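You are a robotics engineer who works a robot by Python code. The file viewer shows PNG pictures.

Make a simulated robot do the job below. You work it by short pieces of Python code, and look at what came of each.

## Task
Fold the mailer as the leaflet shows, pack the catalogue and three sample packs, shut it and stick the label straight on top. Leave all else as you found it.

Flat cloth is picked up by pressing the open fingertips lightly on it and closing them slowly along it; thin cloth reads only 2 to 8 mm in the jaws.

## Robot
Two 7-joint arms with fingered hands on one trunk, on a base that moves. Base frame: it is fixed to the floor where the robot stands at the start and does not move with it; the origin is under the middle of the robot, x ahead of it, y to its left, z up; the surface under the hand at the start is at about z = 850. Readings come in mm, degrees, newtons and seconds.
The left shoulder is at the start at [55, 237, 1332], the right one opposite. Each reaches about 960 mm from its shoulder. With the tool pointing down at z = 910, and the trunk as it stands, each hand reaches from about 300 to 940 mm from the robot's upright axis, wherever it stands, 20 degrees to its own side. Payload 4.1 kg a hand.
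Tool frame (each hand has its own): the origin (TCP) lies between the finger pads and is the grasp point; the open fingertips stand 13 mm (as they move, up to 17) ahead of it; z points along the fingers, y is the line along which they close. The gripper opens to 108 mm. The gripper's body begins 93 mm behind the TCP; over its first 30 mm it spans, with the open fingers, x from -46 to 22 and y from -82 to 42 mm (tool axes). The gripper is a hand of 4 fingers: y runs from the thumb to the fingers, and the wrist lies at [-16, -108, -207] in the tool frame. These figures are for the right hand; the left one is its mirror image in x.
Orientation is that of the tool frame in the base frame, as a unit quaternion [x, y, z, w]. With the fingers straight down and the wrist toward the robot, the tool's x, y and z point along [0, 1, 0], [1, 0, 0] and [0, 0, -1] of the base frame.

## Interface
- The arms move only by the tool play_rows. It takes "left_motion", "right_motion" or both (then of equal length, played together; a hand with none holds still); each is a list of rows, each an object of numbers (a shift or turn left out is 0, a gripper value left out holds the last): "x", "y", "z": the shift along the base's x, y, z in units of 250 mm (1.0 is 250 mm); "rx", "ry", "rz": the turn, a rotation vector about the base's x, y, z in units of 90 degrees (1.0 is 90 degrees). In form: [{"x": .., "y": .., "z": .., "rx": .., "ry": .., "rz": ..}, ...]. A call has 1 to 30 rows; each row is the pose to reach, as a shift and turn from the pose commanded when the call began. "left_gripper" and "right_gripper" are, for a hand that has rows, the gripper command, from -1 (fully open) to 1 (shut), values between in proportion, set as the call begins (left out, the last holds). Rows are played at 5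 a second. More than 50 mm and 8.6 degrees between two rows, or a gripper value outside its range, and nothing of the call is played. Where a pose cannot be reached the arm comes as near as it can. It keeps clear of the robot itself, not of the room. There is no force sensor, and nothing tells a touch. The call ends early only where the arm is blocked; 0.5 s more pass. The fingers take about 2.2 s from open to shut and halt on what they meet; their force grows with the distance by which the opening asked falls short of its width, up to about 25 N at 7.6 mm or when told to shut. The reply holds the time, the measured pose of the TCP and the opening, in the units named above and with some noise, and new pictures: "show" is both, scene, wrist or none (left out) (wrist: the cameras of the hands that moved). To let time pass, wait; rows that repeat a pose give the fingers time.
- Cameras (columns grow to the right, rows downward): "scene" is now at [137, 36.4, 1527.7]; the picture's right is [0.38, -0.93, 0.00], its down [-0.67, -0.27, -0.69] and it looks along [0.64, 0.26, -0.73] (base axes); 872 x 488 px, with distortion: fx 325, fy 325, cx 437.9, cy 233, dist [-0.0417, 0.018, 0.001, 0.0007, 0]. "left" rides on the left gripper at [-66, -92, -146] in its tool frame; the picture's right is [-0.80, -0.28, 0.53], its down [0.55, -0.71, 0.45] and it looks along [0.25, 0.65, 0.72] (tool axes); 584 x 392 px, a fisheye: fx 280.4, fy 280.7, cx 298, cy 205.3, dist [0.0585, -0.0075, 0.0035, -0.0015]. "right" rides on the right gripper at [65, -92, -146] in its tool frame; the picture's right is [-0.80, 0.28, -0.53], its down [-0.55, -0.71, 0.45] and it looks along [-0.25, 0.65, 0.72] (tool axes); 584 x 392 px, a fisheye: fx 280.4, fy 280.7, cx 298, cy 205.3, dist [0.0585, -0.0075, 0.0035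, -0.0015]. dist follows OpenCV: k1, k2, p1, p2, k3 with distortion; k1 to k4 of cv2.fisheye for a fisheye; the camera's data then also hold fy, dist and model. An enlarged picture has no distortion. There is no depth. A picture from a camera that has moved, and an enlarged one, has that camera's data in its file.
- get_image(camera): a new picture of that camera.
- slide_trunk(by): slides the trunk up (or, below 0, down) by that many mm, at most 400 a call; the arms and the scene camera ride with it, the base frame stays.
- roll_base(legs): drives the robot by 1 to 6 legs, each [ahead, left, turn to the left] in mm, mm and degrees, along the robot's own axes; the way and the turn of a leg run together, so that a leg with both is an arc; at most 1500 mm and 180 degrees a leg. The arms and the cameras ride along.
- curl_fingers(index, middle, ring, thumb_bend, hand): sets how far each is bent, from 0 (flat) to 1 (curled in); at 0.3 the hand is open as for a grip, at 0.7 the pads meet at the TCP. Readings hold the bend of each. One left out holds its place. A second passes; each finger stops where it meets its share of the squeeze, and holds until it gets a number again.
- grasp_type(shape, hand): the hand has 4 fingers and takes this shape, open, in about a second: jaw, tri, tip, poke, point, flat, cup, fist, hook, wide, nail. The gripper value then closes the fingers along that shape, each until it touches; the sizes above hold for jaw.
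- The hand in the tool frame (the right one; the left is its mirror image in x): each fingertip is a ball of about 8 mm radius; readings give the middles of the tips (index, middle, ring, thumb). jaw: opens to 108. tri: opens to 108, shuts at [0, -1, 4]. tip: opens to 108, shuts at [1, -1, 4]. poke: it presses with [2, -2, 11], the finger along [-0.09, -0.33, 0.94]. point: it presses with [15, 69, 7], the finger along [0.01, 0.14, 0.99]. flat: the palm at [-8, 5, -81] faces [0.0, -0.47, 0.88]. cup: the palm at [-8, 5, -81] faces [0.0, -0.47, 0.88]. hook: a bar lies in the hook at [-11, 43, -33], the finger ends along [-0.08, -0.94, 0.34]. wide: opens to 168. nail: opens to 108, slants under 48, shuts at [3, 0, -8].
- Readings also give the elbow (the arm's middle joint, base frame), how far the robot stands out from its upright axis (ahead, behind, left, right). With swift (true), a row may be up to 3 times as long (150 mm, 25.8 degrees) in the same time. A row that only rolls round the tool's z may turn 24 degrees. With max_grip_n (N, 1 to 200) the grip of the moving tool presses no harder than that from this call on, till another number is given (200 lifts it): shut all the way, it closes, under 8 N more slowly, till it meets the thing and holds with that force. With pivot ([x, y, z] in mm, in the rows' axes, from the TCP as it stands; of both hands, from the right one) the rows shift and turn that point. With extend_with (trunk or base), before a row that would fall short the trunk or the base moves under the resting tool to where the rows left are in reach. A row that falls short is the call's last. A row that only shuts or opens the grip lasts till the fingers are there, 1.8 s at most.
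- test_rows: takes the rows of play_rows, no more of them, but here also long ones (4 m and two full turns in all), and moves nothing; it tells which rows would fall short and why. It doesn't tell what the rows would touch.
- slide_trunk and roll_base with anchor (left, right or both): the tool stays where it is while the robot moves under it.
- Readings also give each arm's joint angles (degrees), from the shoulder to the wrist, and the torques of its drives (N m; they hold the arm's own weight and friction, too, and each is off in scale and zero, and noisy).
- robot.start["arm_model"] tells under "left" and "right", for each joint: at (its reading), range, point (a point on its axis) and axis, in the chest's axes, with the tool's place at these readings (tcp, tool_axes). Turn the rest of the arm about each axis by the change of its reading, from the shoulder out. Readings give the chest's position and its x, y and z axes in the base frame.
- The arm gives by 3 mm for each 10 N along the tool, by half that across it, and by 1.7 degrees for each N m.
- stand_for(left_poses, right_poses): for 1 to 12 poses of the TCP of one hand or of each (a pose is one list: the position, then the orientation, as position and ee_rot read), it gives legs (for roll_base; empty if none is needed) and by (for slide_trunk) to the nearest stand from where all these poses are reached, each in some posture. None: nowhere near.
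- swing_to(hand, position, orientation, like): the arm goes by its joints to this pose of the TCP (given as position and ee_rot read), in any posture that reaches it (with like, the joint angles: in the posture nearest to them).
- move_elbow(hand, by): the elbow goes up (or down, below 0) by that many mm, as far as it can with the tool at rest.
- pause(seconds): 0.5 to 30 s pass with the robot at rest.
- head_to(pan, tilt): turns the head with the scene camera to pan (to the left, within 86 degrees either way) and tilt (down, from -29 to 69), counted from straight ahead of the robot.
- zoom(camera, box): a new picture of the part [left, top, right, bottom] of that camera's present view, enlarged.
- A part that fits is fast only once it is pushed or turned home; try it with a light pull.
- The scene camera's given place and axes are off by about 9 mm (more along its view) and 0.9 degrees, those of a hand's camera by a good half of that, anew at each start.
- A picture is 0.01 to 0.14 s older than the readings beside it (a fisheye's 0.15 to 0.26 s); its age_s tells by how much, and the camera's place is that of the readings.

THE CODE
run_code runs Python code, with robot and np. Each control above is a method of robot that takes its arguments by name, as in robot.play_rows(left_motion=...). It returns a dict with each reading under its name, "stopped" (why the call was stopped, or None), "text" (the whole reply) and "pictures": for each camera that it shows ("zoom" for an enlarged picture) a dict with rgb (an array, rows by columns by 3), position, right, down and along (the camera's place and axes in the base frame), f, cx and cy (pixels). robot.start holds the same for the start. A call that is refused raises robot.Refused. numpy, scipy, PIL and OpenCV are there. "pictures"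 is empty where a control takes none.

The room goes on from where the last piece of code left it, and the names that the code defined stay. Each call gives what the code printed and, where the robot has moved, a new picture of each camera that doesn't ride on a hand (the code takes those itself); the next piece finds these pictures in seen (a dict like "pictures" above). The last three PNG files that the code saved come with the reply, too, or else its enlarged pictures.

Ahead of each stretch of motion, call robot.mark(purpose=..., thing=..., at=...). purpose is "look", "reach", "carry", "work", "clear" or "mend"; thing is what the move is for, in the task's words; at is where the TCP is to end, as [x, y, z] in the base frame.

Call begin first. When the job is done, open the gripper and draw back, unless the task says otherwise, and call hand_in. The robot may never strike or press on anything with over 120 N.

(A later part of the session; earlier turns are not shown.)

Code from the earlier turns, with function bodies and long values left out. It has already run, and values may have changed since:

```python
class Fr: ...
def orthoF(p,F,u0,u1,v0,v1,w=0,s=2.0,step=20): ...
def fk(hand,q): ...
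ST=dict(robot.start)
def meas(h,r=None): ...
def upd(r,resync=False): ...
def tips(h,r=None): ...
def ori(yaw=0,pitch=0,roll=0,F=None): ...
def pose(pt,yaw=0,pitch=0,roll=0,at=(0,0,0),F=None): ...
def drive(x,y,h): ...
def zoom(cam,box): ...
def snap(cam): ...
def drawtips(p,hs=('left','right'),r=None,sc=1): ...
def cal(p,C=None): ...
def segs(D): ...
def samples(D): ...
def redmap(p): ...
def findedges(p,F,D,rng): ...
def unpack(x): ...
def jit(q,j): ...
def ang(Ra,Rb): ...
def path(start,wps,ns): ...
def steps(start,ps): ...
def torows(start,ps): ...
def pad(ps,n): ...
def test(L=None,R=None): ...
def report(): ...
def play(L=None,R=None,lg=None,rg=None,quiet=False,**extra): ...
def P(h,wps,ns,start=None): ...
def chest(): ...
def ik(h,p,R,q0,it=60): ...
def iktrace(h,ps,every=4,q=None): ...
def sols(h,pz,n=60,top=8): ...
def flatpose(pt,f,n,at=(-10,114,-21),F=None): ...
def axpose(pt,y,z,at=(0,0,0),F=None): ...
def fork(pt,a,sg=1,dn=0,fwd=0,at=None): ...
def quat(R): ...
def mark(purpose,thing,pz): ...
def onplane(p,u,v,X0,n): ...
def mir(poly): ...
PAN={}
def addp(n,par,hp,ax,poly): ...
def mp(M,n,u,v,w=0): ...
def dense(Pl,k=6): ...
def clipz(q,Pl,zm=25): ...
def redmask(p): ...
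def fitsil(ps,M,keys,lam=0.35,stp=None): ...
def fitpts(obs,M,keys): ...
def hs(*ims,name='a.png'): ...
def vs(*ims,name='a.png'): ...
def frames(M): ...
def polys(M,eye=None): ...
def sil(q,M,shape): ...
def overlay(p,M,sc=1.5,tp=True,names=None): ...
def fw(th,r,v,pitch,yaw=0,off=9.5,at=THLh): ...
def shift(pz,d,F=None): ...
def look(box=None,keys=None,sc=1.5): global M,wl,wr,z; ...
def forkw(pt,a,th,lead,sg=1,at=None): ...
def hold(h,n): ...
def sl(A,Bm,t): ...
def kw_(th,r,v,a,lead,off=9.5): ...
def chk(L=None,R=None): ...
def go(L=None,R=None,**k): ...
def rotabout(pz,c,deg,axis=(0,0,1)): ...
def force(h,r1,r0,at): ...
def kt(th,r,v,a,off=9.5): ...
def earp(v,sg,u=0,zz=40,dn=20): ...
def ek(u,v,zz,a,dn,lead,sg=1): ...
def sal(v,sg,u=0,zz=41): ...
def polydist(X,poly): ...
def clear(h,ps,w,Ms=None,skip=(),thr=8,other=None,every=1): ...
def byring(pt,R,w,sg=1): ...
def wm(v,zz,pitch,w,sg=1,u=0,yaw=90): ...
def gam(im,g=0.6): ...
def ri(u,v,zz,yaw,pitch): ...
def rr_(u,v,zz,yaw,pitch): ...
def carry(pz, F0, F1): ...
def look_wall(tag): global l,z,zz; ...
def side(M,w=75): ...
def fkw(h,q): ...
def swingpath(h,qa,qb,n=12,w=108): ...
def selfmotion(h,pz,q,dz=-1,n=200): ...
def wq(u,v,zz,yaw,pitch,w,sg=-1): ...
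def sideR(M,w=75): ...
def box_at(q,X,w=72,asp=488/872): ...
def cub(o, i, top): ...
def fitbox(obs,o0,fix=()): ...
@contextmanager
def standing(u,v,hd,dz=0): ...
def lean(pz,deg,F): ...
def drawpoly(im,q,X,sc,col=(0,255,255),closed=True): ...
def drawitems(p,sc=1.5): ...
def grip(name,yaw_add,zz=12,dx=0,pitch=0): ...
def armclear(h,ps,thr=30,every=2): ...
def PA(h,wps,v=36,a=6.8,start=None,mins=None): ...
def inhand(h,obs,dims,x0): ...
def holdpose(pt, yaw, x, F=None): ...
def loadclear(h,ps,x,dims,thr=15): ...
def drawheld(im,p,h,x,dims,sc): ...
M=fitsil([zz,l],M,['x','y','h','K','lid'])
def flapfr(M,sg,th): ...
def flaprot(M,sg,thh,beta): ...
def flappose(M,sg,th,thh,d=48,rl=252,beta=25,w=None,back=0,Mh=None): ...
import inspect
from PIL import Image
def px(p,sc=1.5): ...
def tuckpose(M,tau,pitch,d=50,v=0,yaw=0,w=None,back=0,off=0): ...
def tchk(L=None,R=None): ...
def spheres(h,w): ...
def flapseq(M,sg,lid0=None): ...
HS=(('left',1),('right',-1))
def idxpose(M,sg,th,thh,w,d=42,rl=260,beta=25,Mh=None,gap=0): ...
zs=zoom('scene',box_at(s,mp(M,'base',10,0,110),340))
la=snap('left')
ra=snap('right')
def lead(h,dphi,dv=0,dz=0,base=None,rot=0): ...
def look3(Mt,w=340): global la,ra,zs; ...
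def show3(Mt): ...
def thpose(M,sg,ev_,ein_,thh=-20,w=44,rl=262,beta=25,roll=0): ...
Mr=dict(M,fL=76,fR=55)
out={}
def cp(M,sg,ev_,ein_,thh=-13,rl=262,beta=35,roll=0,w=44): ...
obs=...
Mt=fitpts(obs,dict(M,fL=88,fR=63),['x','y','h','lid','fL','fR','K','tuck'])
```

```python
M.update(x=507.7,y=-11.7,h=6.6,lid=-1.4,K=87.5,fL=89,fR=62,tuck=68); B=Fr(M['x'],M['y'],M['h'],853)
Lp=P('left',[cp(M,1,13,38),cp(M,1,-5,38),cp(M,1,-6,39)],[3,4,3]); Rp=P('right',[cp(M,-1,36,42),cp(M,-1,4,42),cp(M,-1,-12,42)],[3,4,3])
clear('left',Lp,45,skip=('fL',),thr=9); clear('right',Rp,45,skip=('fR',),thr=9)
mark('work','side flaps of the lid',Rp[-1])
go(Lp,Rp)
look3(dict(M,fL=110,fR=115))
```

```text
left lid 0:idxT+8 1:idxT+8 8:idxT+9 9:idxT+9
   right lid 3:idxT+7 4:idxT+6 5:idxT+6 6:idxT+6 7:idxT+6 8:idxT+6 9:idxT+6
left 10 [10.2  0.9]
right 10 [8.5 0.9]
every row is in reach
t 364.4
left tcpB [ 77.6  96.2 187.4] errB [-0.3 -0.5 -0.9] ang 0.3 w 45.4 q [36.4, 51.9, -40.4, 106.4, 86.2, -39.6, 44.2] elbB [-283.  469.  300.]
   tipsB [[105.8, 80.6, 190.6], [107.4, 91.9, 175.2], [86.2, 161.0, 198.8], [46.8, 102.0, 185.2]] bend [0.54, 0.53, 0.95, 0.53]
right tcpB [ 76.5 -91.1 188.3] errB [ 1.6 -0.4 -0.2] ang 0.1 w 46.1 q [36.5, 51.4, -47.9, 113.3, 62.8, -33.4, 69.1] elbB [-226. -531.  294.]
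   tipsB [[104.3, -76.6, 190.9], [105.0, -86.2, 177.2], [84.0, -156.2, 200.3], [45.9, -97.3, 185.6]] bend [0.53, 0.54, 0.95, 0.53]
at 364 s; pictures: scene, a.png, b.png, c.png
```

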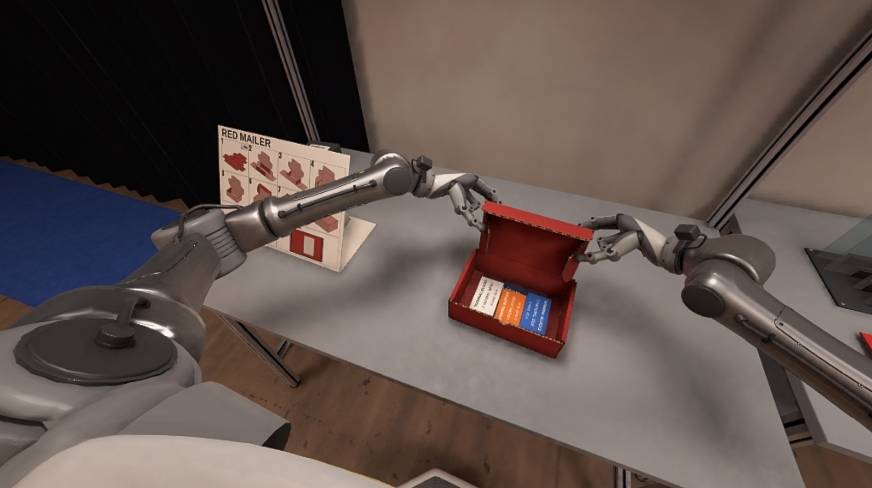

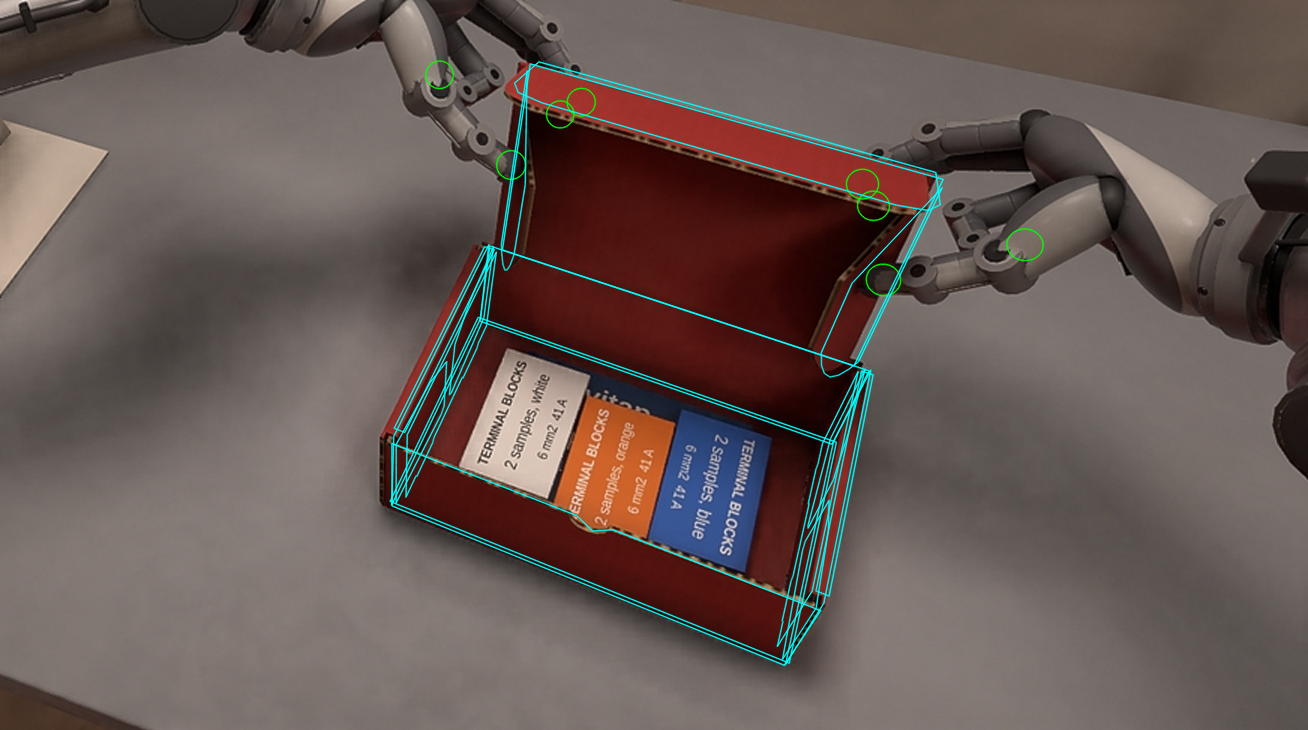

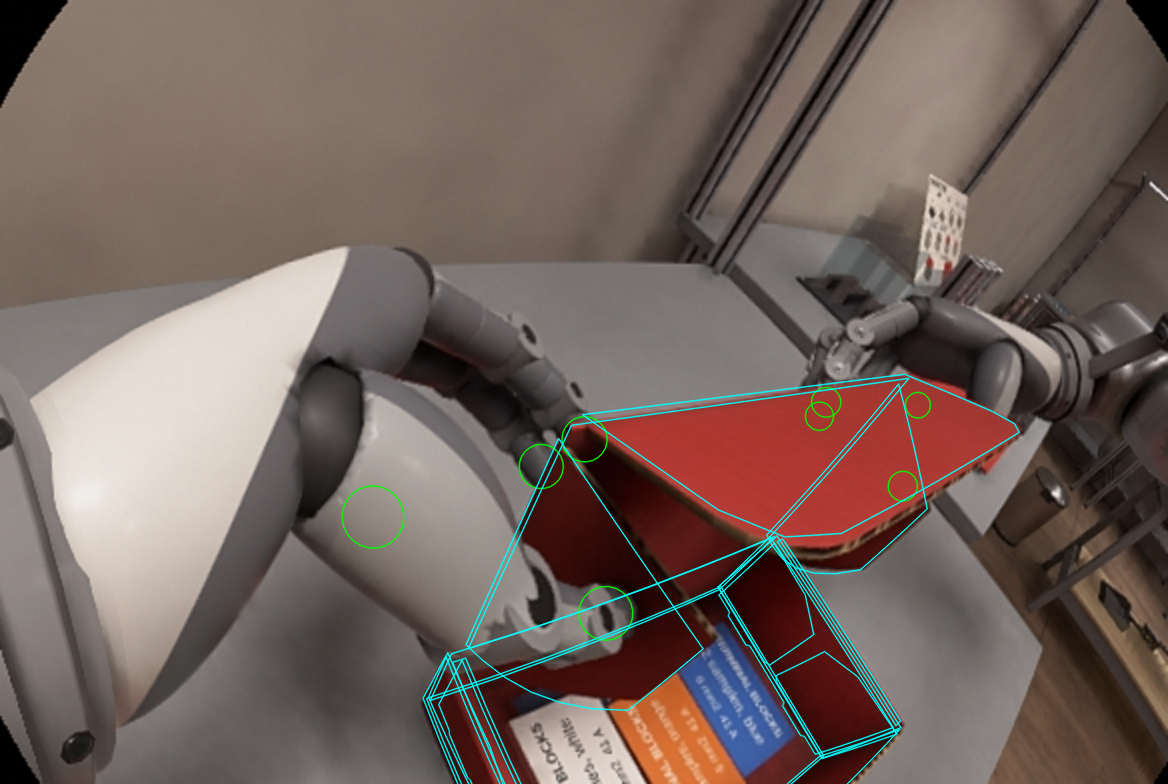

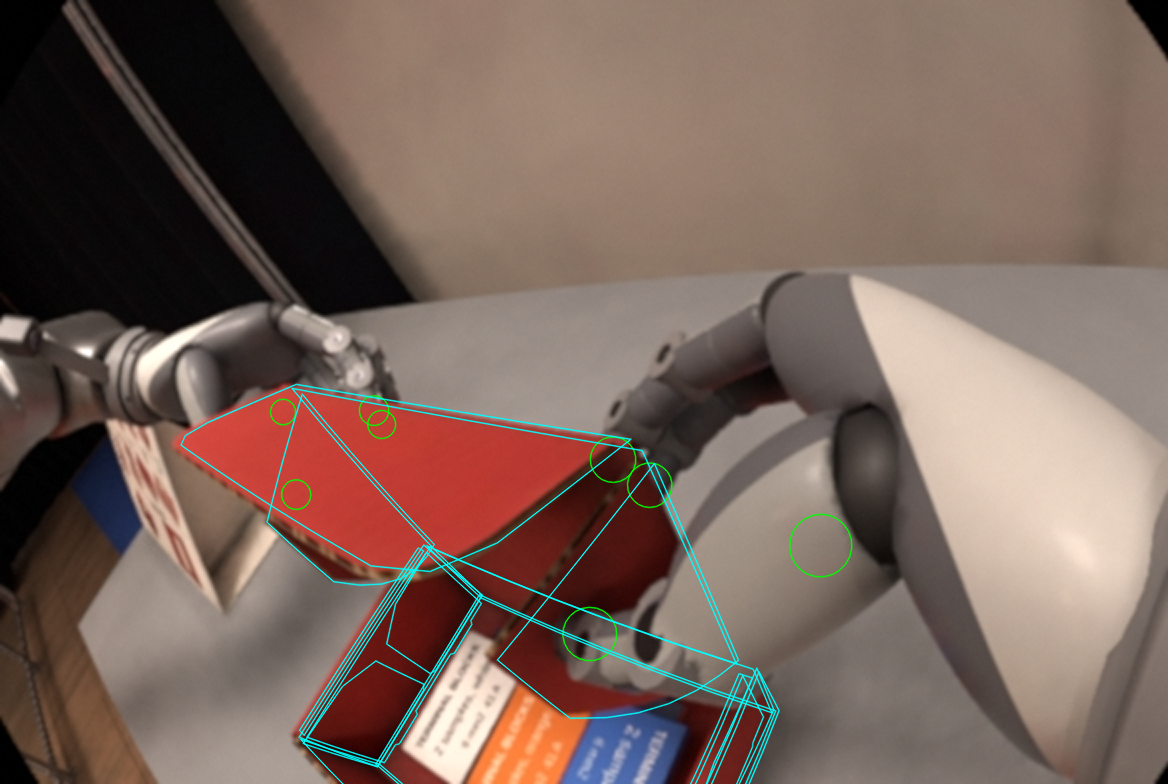

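```python
pB=B.P(0,2.5,0); M.update(x=pB[0],y=pB[1],fL=116,fR=118); B=Fr(M['x'],M['y'],M['h'],853)
def leadp(sg,l,roll,rl,ev_=-7,ein_=49): return cp(dict(M,lid=l),sg,ev_,ein_,rl=rl,roll=-roll)
Ls={h:P(h,[leadp(sg,3,1,260),leadp(sg,17,3,258),leadp(sg,32,6,258)],[3,3,3]) for h,sg in HS}
mark('work','lid of the mailer',leadp(-1,54,12,258))
go(Ls['left'],Ls['right'])
look3(dict(M,lid=31,fL=110,fR=110))
```

```text
left 9 [11.   4.6]
right 9 [11.   4.6]
every row is in reach
t 366.7
left tcpB [  9.4  97.  157.8] errB [-1.1  1.2  0.3] ang 0.3 w 45.5 q [17.3, 52.6, -38.4, 119.2, 65.8, -17.8, 30.9] elbB [-381.  481.  245.]
   tipsB [[33.1, 81.6, 174.4], [41.5, 92.6, 160.8], [11.9, 161.7, 172.0], [-16.8, 102.9, 141.6]] bend [0.53, 0.53, 0.95, 0.53]
right tcpB [  9.9 -95.1 158. ] errB [-0.6  0.7  0.5] ang 0.5 w 43.9 q [14.0, 43.8, -41.5, 120.8, 27.8, -21.1, 60.6] elbB [-343. -524.  196.]
   tipsB [[33.0, -79.3, 173.3], [40.4, -90.4, 161.2], [10.6, -160.2, 171.7], [-16.1, -100.9, 141.5]] bend [0.53, 0.54, 0.95, 0.55]
at 367 s; pictures: scene, a.png, b.png, c.png
```

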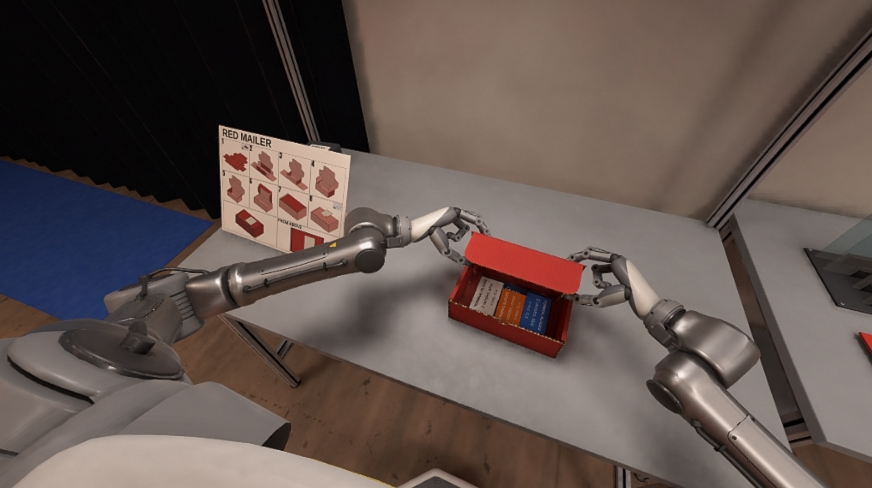

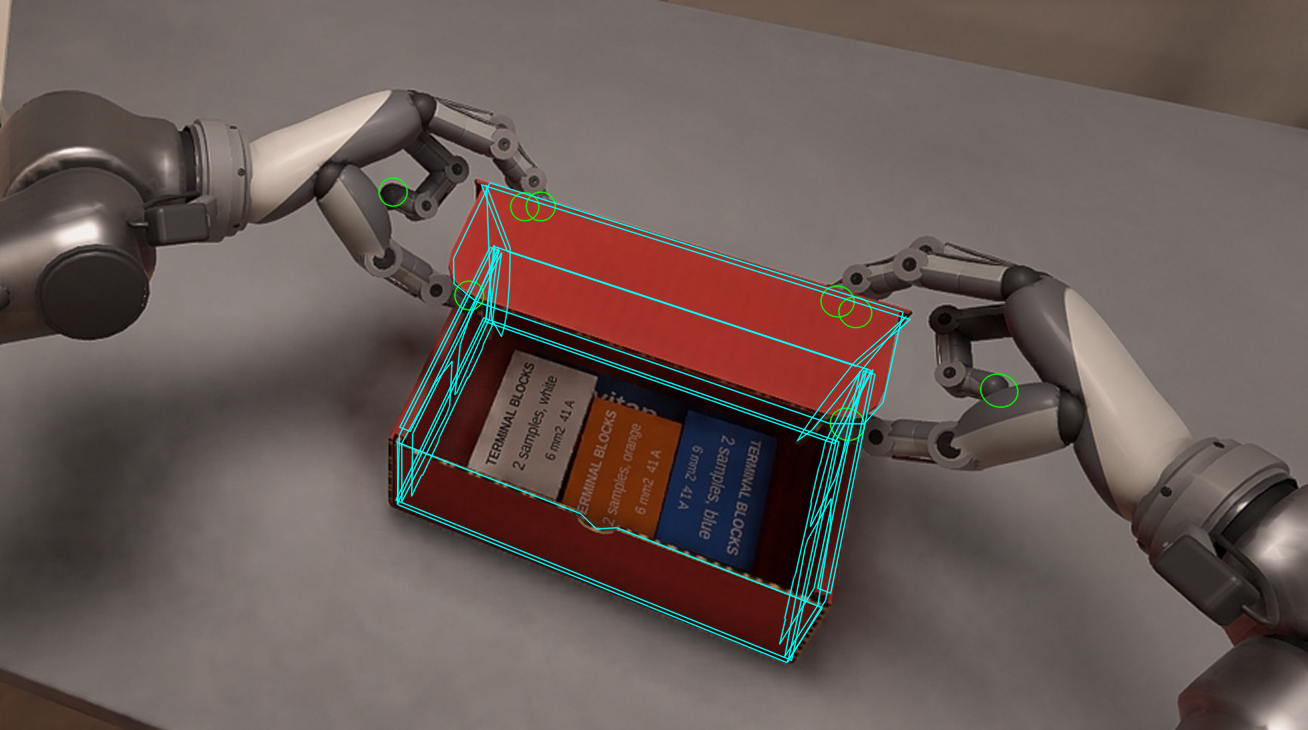

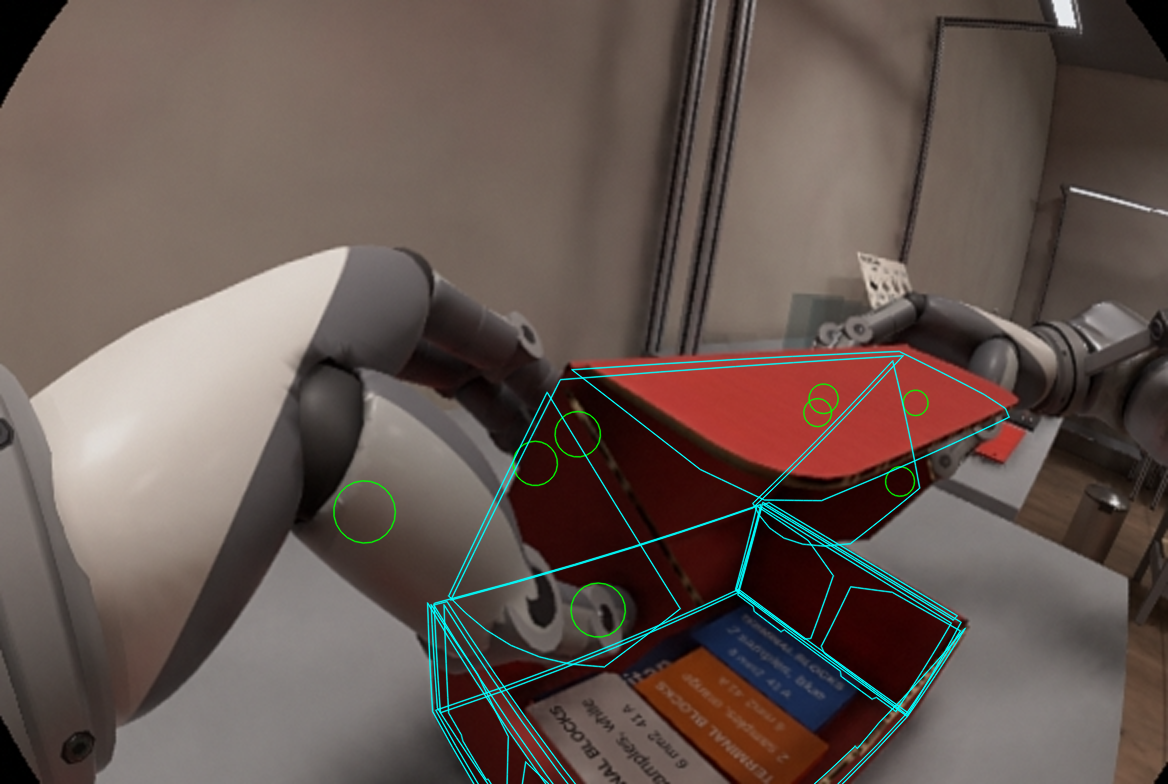

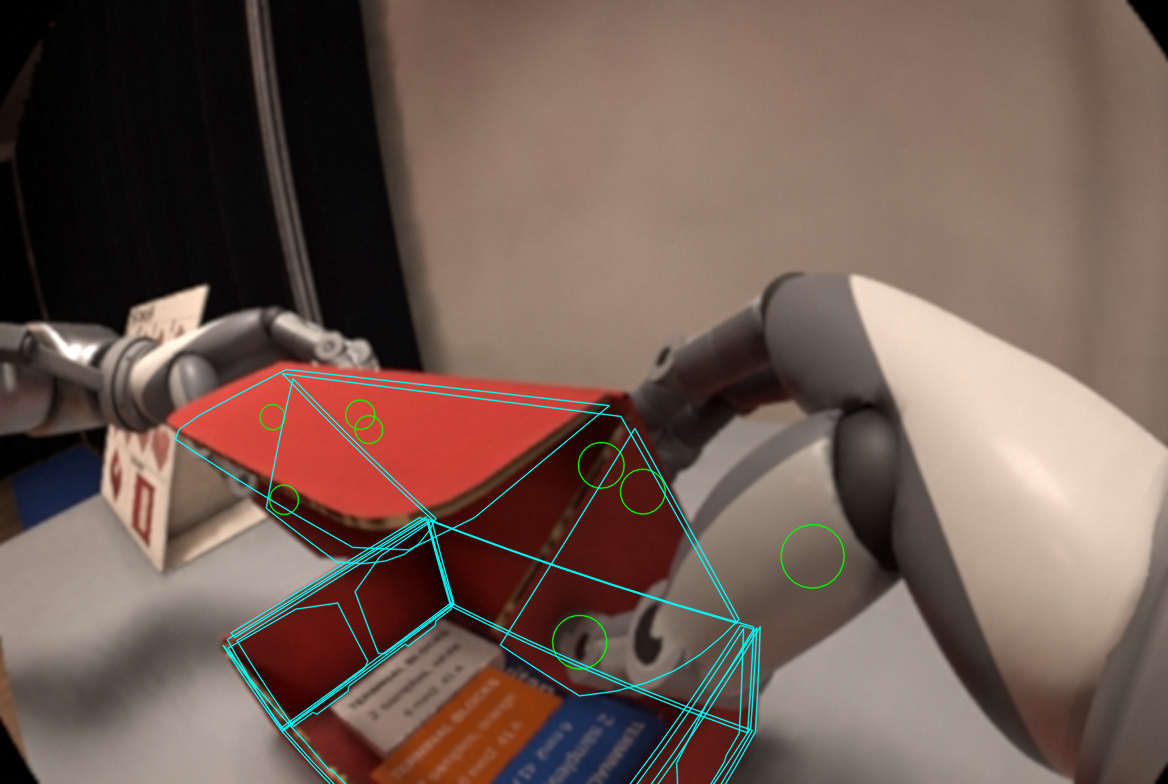

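```python
def tgrip(M,tau,v=-55,a=25,w=45,yaw=0,up=0,pitch=None):
    # left hand: fingertips on the lid a mm from the tuck crease, thumb on the tuck's outer face at angle tau
    T=frames(dict(M,tuck=tau)); Rl,_=T['lid']; Rt,_=T['tuck']; C=mp(M,'lid',302,v,-1.5)
    F=C-a*Rl[:,0]-(9.5+up)*Rl[:,2]; Lg=w+16.; q=C-9.5*Rt[:,2]-F; b=q@Rt[:,0]; d=-b+np.sqrt(b*b-q@q+Lg*Lg)
    Th=C+d*Rt[:,0]-9.5*Rt[:,2]; y=B.R.T@(F-Th); pt=np.degrees(np.arctan2(y[2],y[0]))-np.degrees(1.8/Lg) if pitch is None else pitch
    R=ori(yaw,pt,0); return (F-R@np.array([0,w/2+8,4.6]),R),d,pt
def tipu(M,tau):
    H=mp(M,'lid',152.5,0,-1.5); X=mp(dict(M,tuck=tau),'tuck',373.7,0,-3); return np.linalg.norm(X-H), np.linalg.norm(mp(M,'F',-153,0,0)-H)
for t in(96,100,104,108): print(t,np.round(tipu(M,t),1))
for l,t in((51,68),(51,85),(55,106),(62,106),(70,106)):
    pz,d,pt=tgrip(dict(M,lid=l),t); print(l,t,round(d,1),round(pt,1),B.inv(pz[0]).round(0),'tip',B.inv(mp(dict(M,lid=l,tuck=t),'tuck',373.7,0,-3)).round(0))
    clear('left',[pz],45,Ms=dict(M,lid=l,tuck=t,fL=90,fR=90),thr=9)
def stoppose(M,gap=0,v=-72,z=55,thh=-46,beta=45,w=70,sg=-1):
    Mu=dict(M,lid=90-M['K']); R=flaprot(Mu,sg,thh,beta)
    c=mp(M,'K',76.5+z,v,-3-8-gap); return (c-R@np.array([-sg*9,w/2+8,4.5]),R)
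Ml=dict(M,lid=51,fL=90,fR=90)
for thh,beta,w,v,z in[(-46,45,70,-72,58),(-46,45,46,-80,60),(-55,45,46,-75,60),(-40,55,46,-80,62),(-60,50,46,-65,62)]:
    pz=stoppose(M,0,v,z,thh,beta,w); print(thh,beta,w,v,z,B.inv(pz[0]).round(0)); clear('right',[pz],w,Ms=Ml,thr=10)
    q,e,pts=ik('right',*pz,[36,51,-48,113,63,-33,69]); print('   ',q.round(0),round(e,3),B.inv(pts[5]).round(0))
```

```text
96 [160.3 158.2]
100 [155.6 158.2]
104 [150.8 158.2]
108 [145.9 158.2]
51 68 35.4 -3.7 [-37. -55. 171.] tip [-97.  -0. 143.]
   left lid 0:idxT+0
   left tuck 0:thT+3
51 85 39.3 8.4 [-38. -55. 164.] tip [-85.  -0. 125.]
   left lid 0:idxT+0
   left tuck 0:thT+3
55 106 46.9 30.5 [-42. -55. 146.] tip [-66.   0.  99.]
   left lid 0:idxT+0
   left tuck 0:thT+3
62 106 46.9 37.5 [-50. -55. 131.] tip [-68.  -0.  81.]
   left lid 0:idxT+0
   left tuck 0:thT+3
70 106 46.9 45.5 [-56. -55. 112.] tip [-68.  -0.  61.]
   left F 0:thT+6
   left lid 0:idxT+0
   left tuck 0:thT+3
-46 45 70 -72 58 [  66. -110.   53.]
   right K 0:idxT+0
    [ 45.  41. -53.  81. 110. -50.  -7.] 0.0 [ 104. -297.  188.]
-46 45 46 -80 60 [  74. -109.   55.]
   right K 0:idxT+0
   right lid 0:idxT+10
   right eKR 0:thT+6
   right oR 0:thT+2
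   right iR 0:thT+9
    [ 46.  40. -52.  79. 110. -51.  -8.] 0.0 [ 112. -296.  190.]
-55 45 46 -75 60 [  79. -106.   55.]
   right K 0:idxT+0
   right eKR 0:thT+5
   right oR 0:thT+2
   right iR 0:thT+9
    [ 49.  35. -50.  68. 114. -63. -18.] 0.0 [ 146. -285.  190.]
-40 55 46 -80 62 [  71. -108.   59.]
   right K 0:idxT+0
   right lid 0:idxT+8
   right eKR 0:thT+3
   right oR 0:thT-1
   right iR 0:thT+5
    [ 48.  47. -63.  94.  91. -37.  13.] 0.0 [  73. -278.  219.]
-60 50 46 -65 62 [ 82. -97.  58.]
   right K 0:idxT+0
   right lid 0:idxT+8
   right eKR 0:thT-2
   right oR 0:thT-5
   right sR 0:thI+7
   right iR 0:thT+1
    [ 52.  34. -53.  68. 111. -64. -21.] 0.0 [ 154. -263.  206.]
at 367 s; pictures: none, as the robot has not moved
```

```python
src=inspect.getsource(tgrip).replace('-np.degrees(1.8/Lg)','+np.degrees(1.8/Lg)'); exec(src)
Ml=dict(M,lid=51,fL=89,fR=87)
L1=P('left',[leadp(1,43,9,258),leadp(1,51,12,259,ev_=2,ein_=48)],[3,3]); R1=P('right',[leadp(-1,43,9,258,ev_=-9),leadp(-1,52,12,259,ev_=4,ein_=48)],[3,3])
pg,_,pt=tgrip(Ml,68); print(pt)
pre=tgrip(Ml,62,up=14,w=56)[0]
e=L1[-1]
w1=(e[0]+B.R@np.array([2,38,22.]),sl(e[1],pre[1],.12)); w2=(B.P(-30,95,215),sl(e[1],pre[1],.55)); w3=(B.P(-35,0,222),sl(e[1],pre[1],.92))
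L2=PA('left',[w1,w2,w3,pre],start=e)
print(len(L2),round(ang(e[1],pre[1])),B.inv(e[0]).round(0),B.inv(pre[0]).round(0))
for h,ps in(('left',L1),('right',R1)): clear(h,ps[-1:],45,Ms=Ml,thr=10)
clear('left',L2,56,Ms=Ml,thr=12,other=([R1[-1]],45)); iktrace('left',L1+L2,3); print(tchk(L1+L2,R1))
```

```text
-0.32442870202790086
12 61 [-11. 105. 130.] [-34. -55. 176.]
   left lid 0:midT-1
   left fL 0:thT-8
   right lid 0:midT-2
   right fR 0:thT-8
   left tuck 11:thT+4
2 [ 16.  55. -43. 118.  69.  -7.  20.] 0.0 elb [-393.  486.  252.] wr [-114.  294.  197.]
5 [ 20.  60. -54. 118.  72.   6.  15.] 0.0 elb [-382.  504.  285.] wr [-126.  303.  176.]
8 [  5.  47. -24. 127.  51. -30.  28.] 0.0 elb [-447.  462.  209.] wr [-143.  311.  257.]
11 [ 15.  37. -29. 140.  22. -71.  50.] 0.0 elb [-380.  403.  176.] wr [-172.  209.  362.]
14 [  32.   25.  -47.  137.    8. -104.   61.] 0.0 elb [-267.  315.  186.] wr [-170.   76.  406.]
17 [  39.   14.  -60.  123.    2. -111.   70.] 0.0 elb [-230.  239.  191.] wr [-161.  -39.  372.]
every row is in reach
at 367 s; pictures: scene
```

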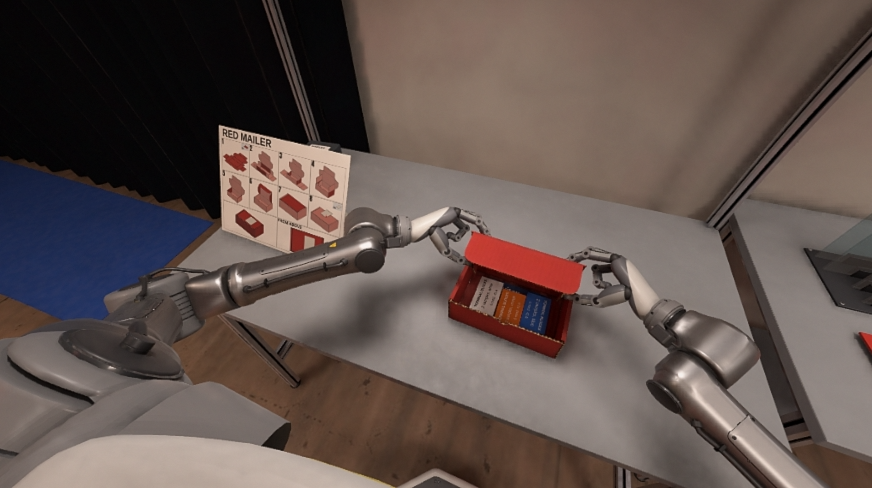

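```python
VT=-48
pg=tgrip(Ml,70,v=VT)[0]; pre=(pg[0]+np.array([0,0,18.]),pg[1])
w1=(e[0]+B.R@np.array([2,38,22.]),sl(e[1],pre[1],.12)); w2=(B.P(-28,100,205),sl(e[1],pre[1],.55)); w3=(B.P(-35,10,212),sl(e[1],pre[1],.92))
L2=PA('left',[w1,w2,w3,pre],start=e)
clear('left',L2,45,Ms=Ml,thr=14,other=([R1[-1]],45)); armclear('left',L2)
go(L1,R1)
mark('reach','tuck flap of the mailer',pg)
go(L2,None)
look3(Ml)
```

```text
left lid 0:idxT+8 11:idxT+14
   left fL 0:idxT+10
  arm left  [  43.   17.  -59.  125.   12. -113.   74.] 0.0
left 6 [8.  3.1]
right 6 [8.5 3. ]
every row is in reach
t 369.2
left tcpB [-10.5 104.8 129.9] errB [0.  0.1 0.2] ang 0.5 w 45.8 q [17.1, 57.8, -49.3, 118.2, 68.5, 2.6, 16.6] elbB [-393.  502.  267.]
   tipsB [[8.1, 89.6, 150.2], [20.2, 100.6, 139.7], [-11.4, 169.6, 144.3], [-32.7, 110.6, 108.4]] bend [0.54, 0.53, 0.95, 0.52]
right tcpB [ -10.8 -106.8  130.3] errB [ 0.7 -0.   2.2] ang 0.3 w 43.4 q [5.6, 41.0, -40.9, 117.6, 18.6, -7.4, 50.1] elbB [-394. -516.  176.]
   tipsB [[7.9, -92.3, 150.9], [19.5, -102.2, 140.2], [-13.4, -171.8, 144.1], [-32.0, -112.8, 108.0]] bend [0.54, 0.53, 0.95, 0.55]
left 12 [35.   7.4]
every row is in reach
t 372.9
left tcpB [-38.6 -47.7 185.1] errB [-0.9  0.3 -1. ] ang 0.3 w 42.5 q [40.9, 13.9, -57.4, 124.9, 8.1, -115.1, 69.9] elbB [-221.  239.  201.]
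   tipsB [[-8.4, -57.1, 180.4], [-7.8, -37.8, 181.8], [-46.1, -20.5, 245.1], [-69.0, -44.8, 181.0]] bend [0.53, 0.53, 0.95, 0.55]
right tcpB [ -12.6 -107.3  128.3] errB [-1.1 -0.6  0.2] ang 0.2 w 45.8 q [5.5, 40.9, -40.9, 117.6, 18.6, -7.4, 50.0] elbB [-393. -521.  176.]
   tipsB [[6.0, -92.9, 148.9], [17.0, -102.1, 138.5], [-15.1, -172.4, 142.1], [-33.9, -113.4, 106.0]] bend [0.53, 0.53, 0.95, 0.54]
at 373 s; pictures: scene, a.png, b.png, c.png
```

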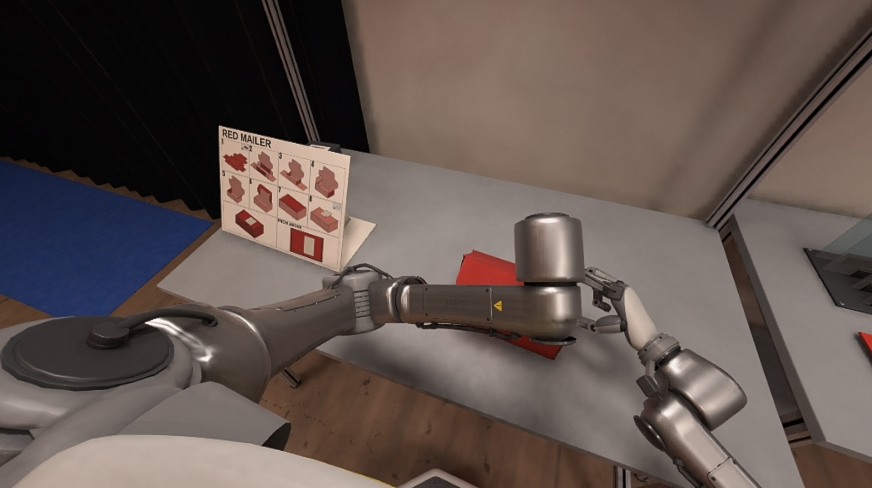

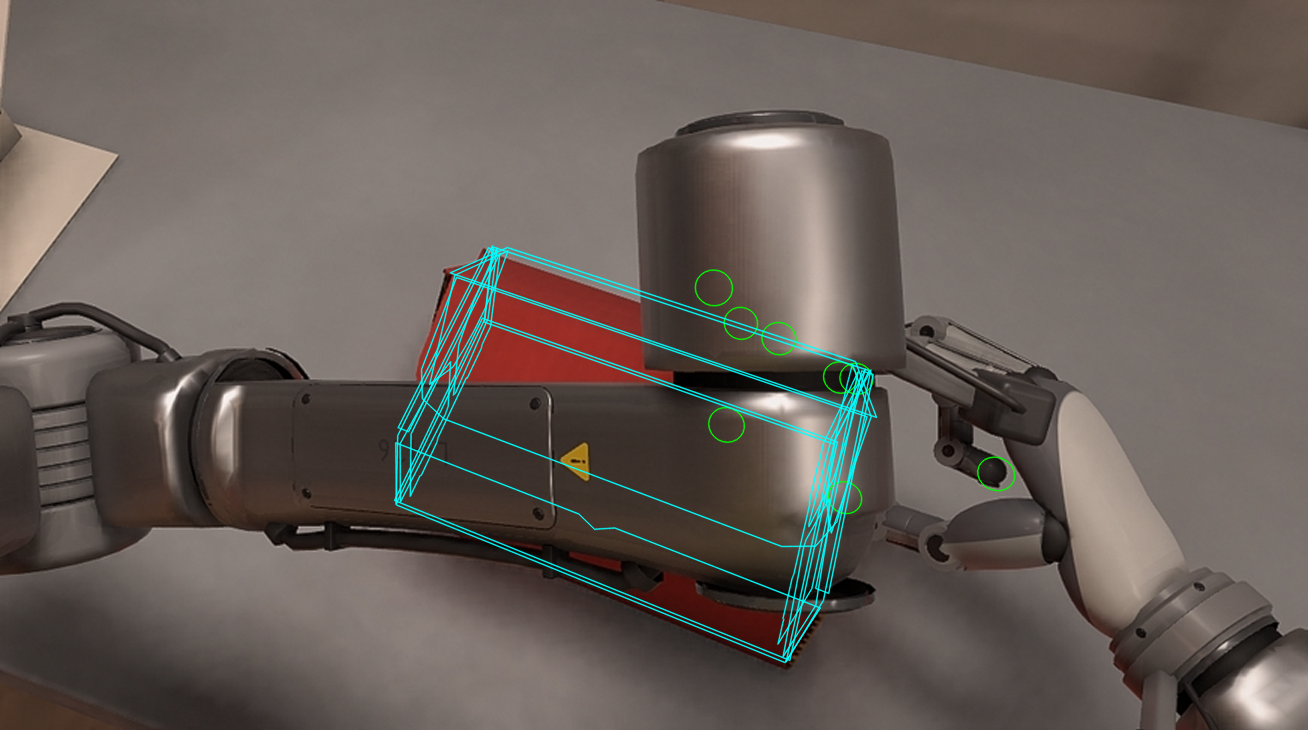

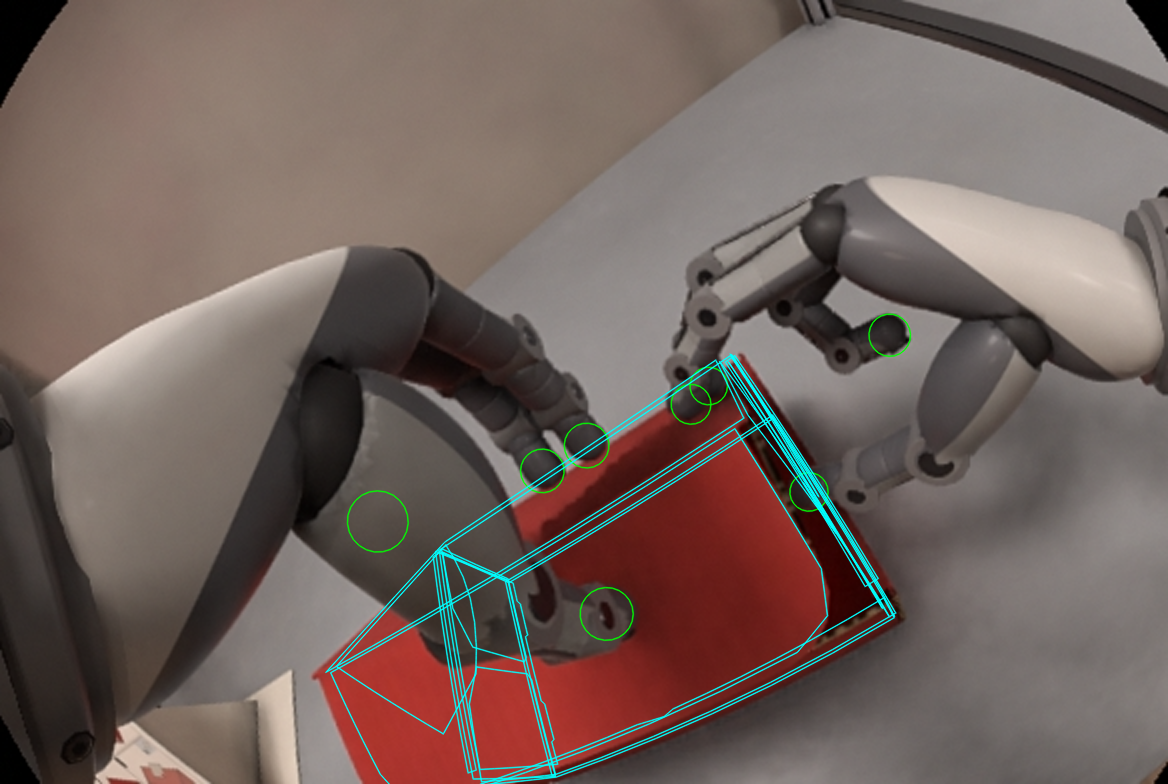

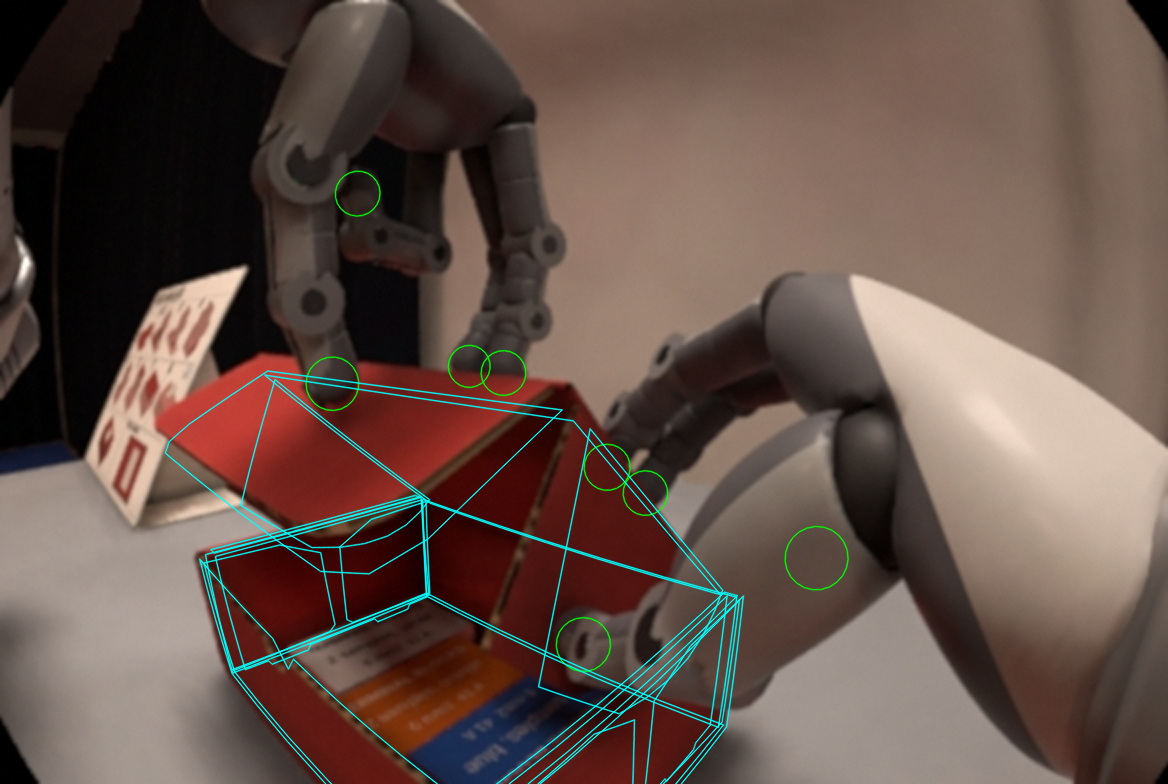

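```python
obs=[(zs,1.5,'lid',(302,109,-3),(445,270)),(la,2,'lid',(302,109,-3),(313,677)),(ra,2,'lid',(302,-109,-3),(571,382)),(ra,2,'lid',(302,109,-3),(260,353)),
     (ra,2,'fR',(272,-177,-1.5),(485,645)),(ra,2,'tuck',(371,-93,-1.5),(322,535)),(ra,2,'tuck',(371,93,-3),(156,424)),
     (zs,1.5,'oR',(-77.5,-118,-3),(789,667)),(zs,1.5,'oL',(77.5,197.5,-3),(482,251)),(la,2,'oR',(-77.5,-197.5,-3),(905,618)),(la,2,'oR',(77.5,-197.5,-3),(742,355)),
     (ra,2,'oL',(-77.5,197.5,-3),(194,553)),(ra,2,'oL',(-77.5,118,-3),(229,669))]
Mt=fitpts(obs,dict(Ml),['x','y','h','lid','fR','K','tuck'])
Mt=fitpts(obs,dict(Ml),['x','y','h','lid','fR','tuck'])
print(B.inv(np.array([Mt['x'],Mt['y'],853])))
for h in('left','right'):
  for n in('lid','tuck'):
    R,t=frames(Mt)[n]; print(h,n,((tips(h)-t)@R).round(1).tolist())
show3(Mt)
```

```text
{'x': 501.3, 'y': -9.7, 'h': 6.1, 'lid': 42.3, 'fR': 95.1, 'K': 91.8, 'tuck': 70.0} [ 1.5 -2.3 -1.4 -1.5 -1.3 -0.2  1.2  1.4 -1.7  2.5 -1.   0.6 -0.5  0.3
 -1.7  5.5  2.3 -0.9 -5.8 -8.3 -0.9  1.8  0.5  0.8 -4.   3.9]
{'x': 500.3, 'y': -9.2, 'h': 6.2, 'lid': 47.9, 'fR': 98.2, 'tuck': 66.1} [ 1.6 -2.2  0.6 -2.8 -0.4  2.2  3.   4.  -1.4  1.7 -0.3  0.   0.3 -0.1
 -2.5  6.1  1.3 -0.4 -5.8 -7.2 -1.1  2.7 -0.8  0.9 -5.3  4. ]
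[-7.03531346  0.82673295  0.        ]
left lid [[284.4, -57.9, -20.3], [285.1, -38.6, -21.6], [356.9, -21.6, -39.7], [328.0, -46.0, 21.9]]
left tuck [[277.7, -57.9, 7.0], [276.7, -38.6, 5.8], [289.2, -21.6, -67.2], [333.9, -46.0, -15.8]]
right lid [[251.9, -93.6, -8.1], [236.7, -102.7, -8.6], [261.7, -173.3, 11.1], [250.1, -114.4, 50.3]]
right tuck [[275.7, -93.6, 41.7], [269.1, -102.7, 55.4], [297.2, -173.3, 40.5], [328.3, -114.4, 66.9]]
at 373 s; pictures: a.png, b.png, c.png
```

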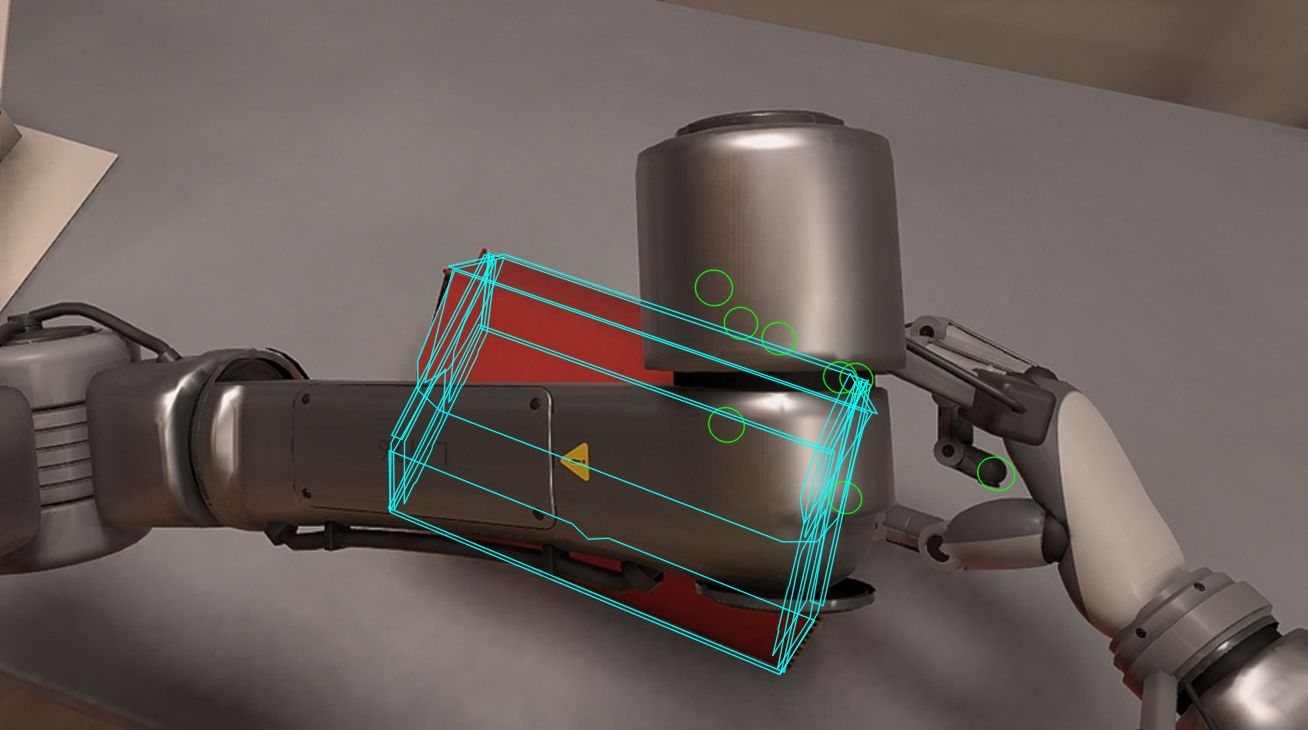

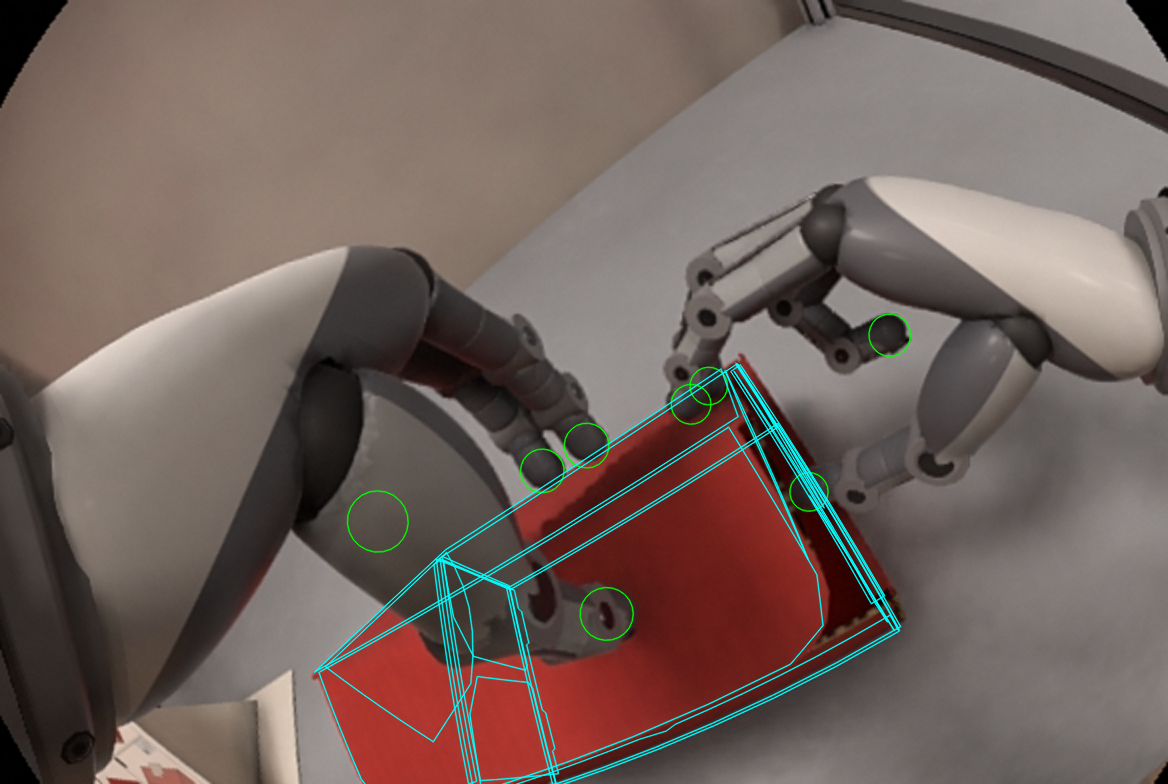

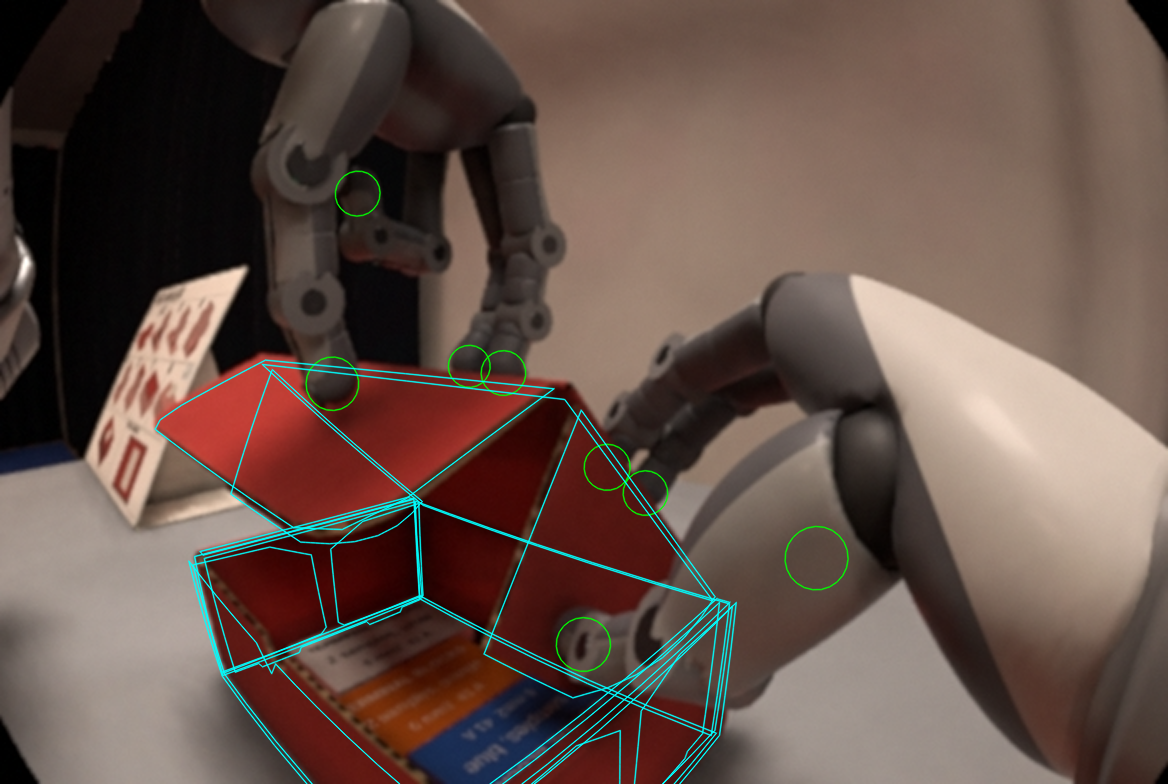

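```python
zl=zoom('left',[330,150,490,340]); zr=zoom('right',[70,160,330,392])
Image.fromarray(zl['rgb']).resize((zl['rgb'].shape[1]*2,zl['rgb'].shape[0]*2),Image.BICUBIC).save('/tmp/a.png')
Image.fromarray(gam(zr['rgb']) if False else zr['rgb']).resize((zr['rgb'].shape[1]*2,zr['rgb'].shape[0]*2),Image.BICUBIC).save('/tmp/b.png')
```

```text
at 373 s; pictures: a.png, b.png
```

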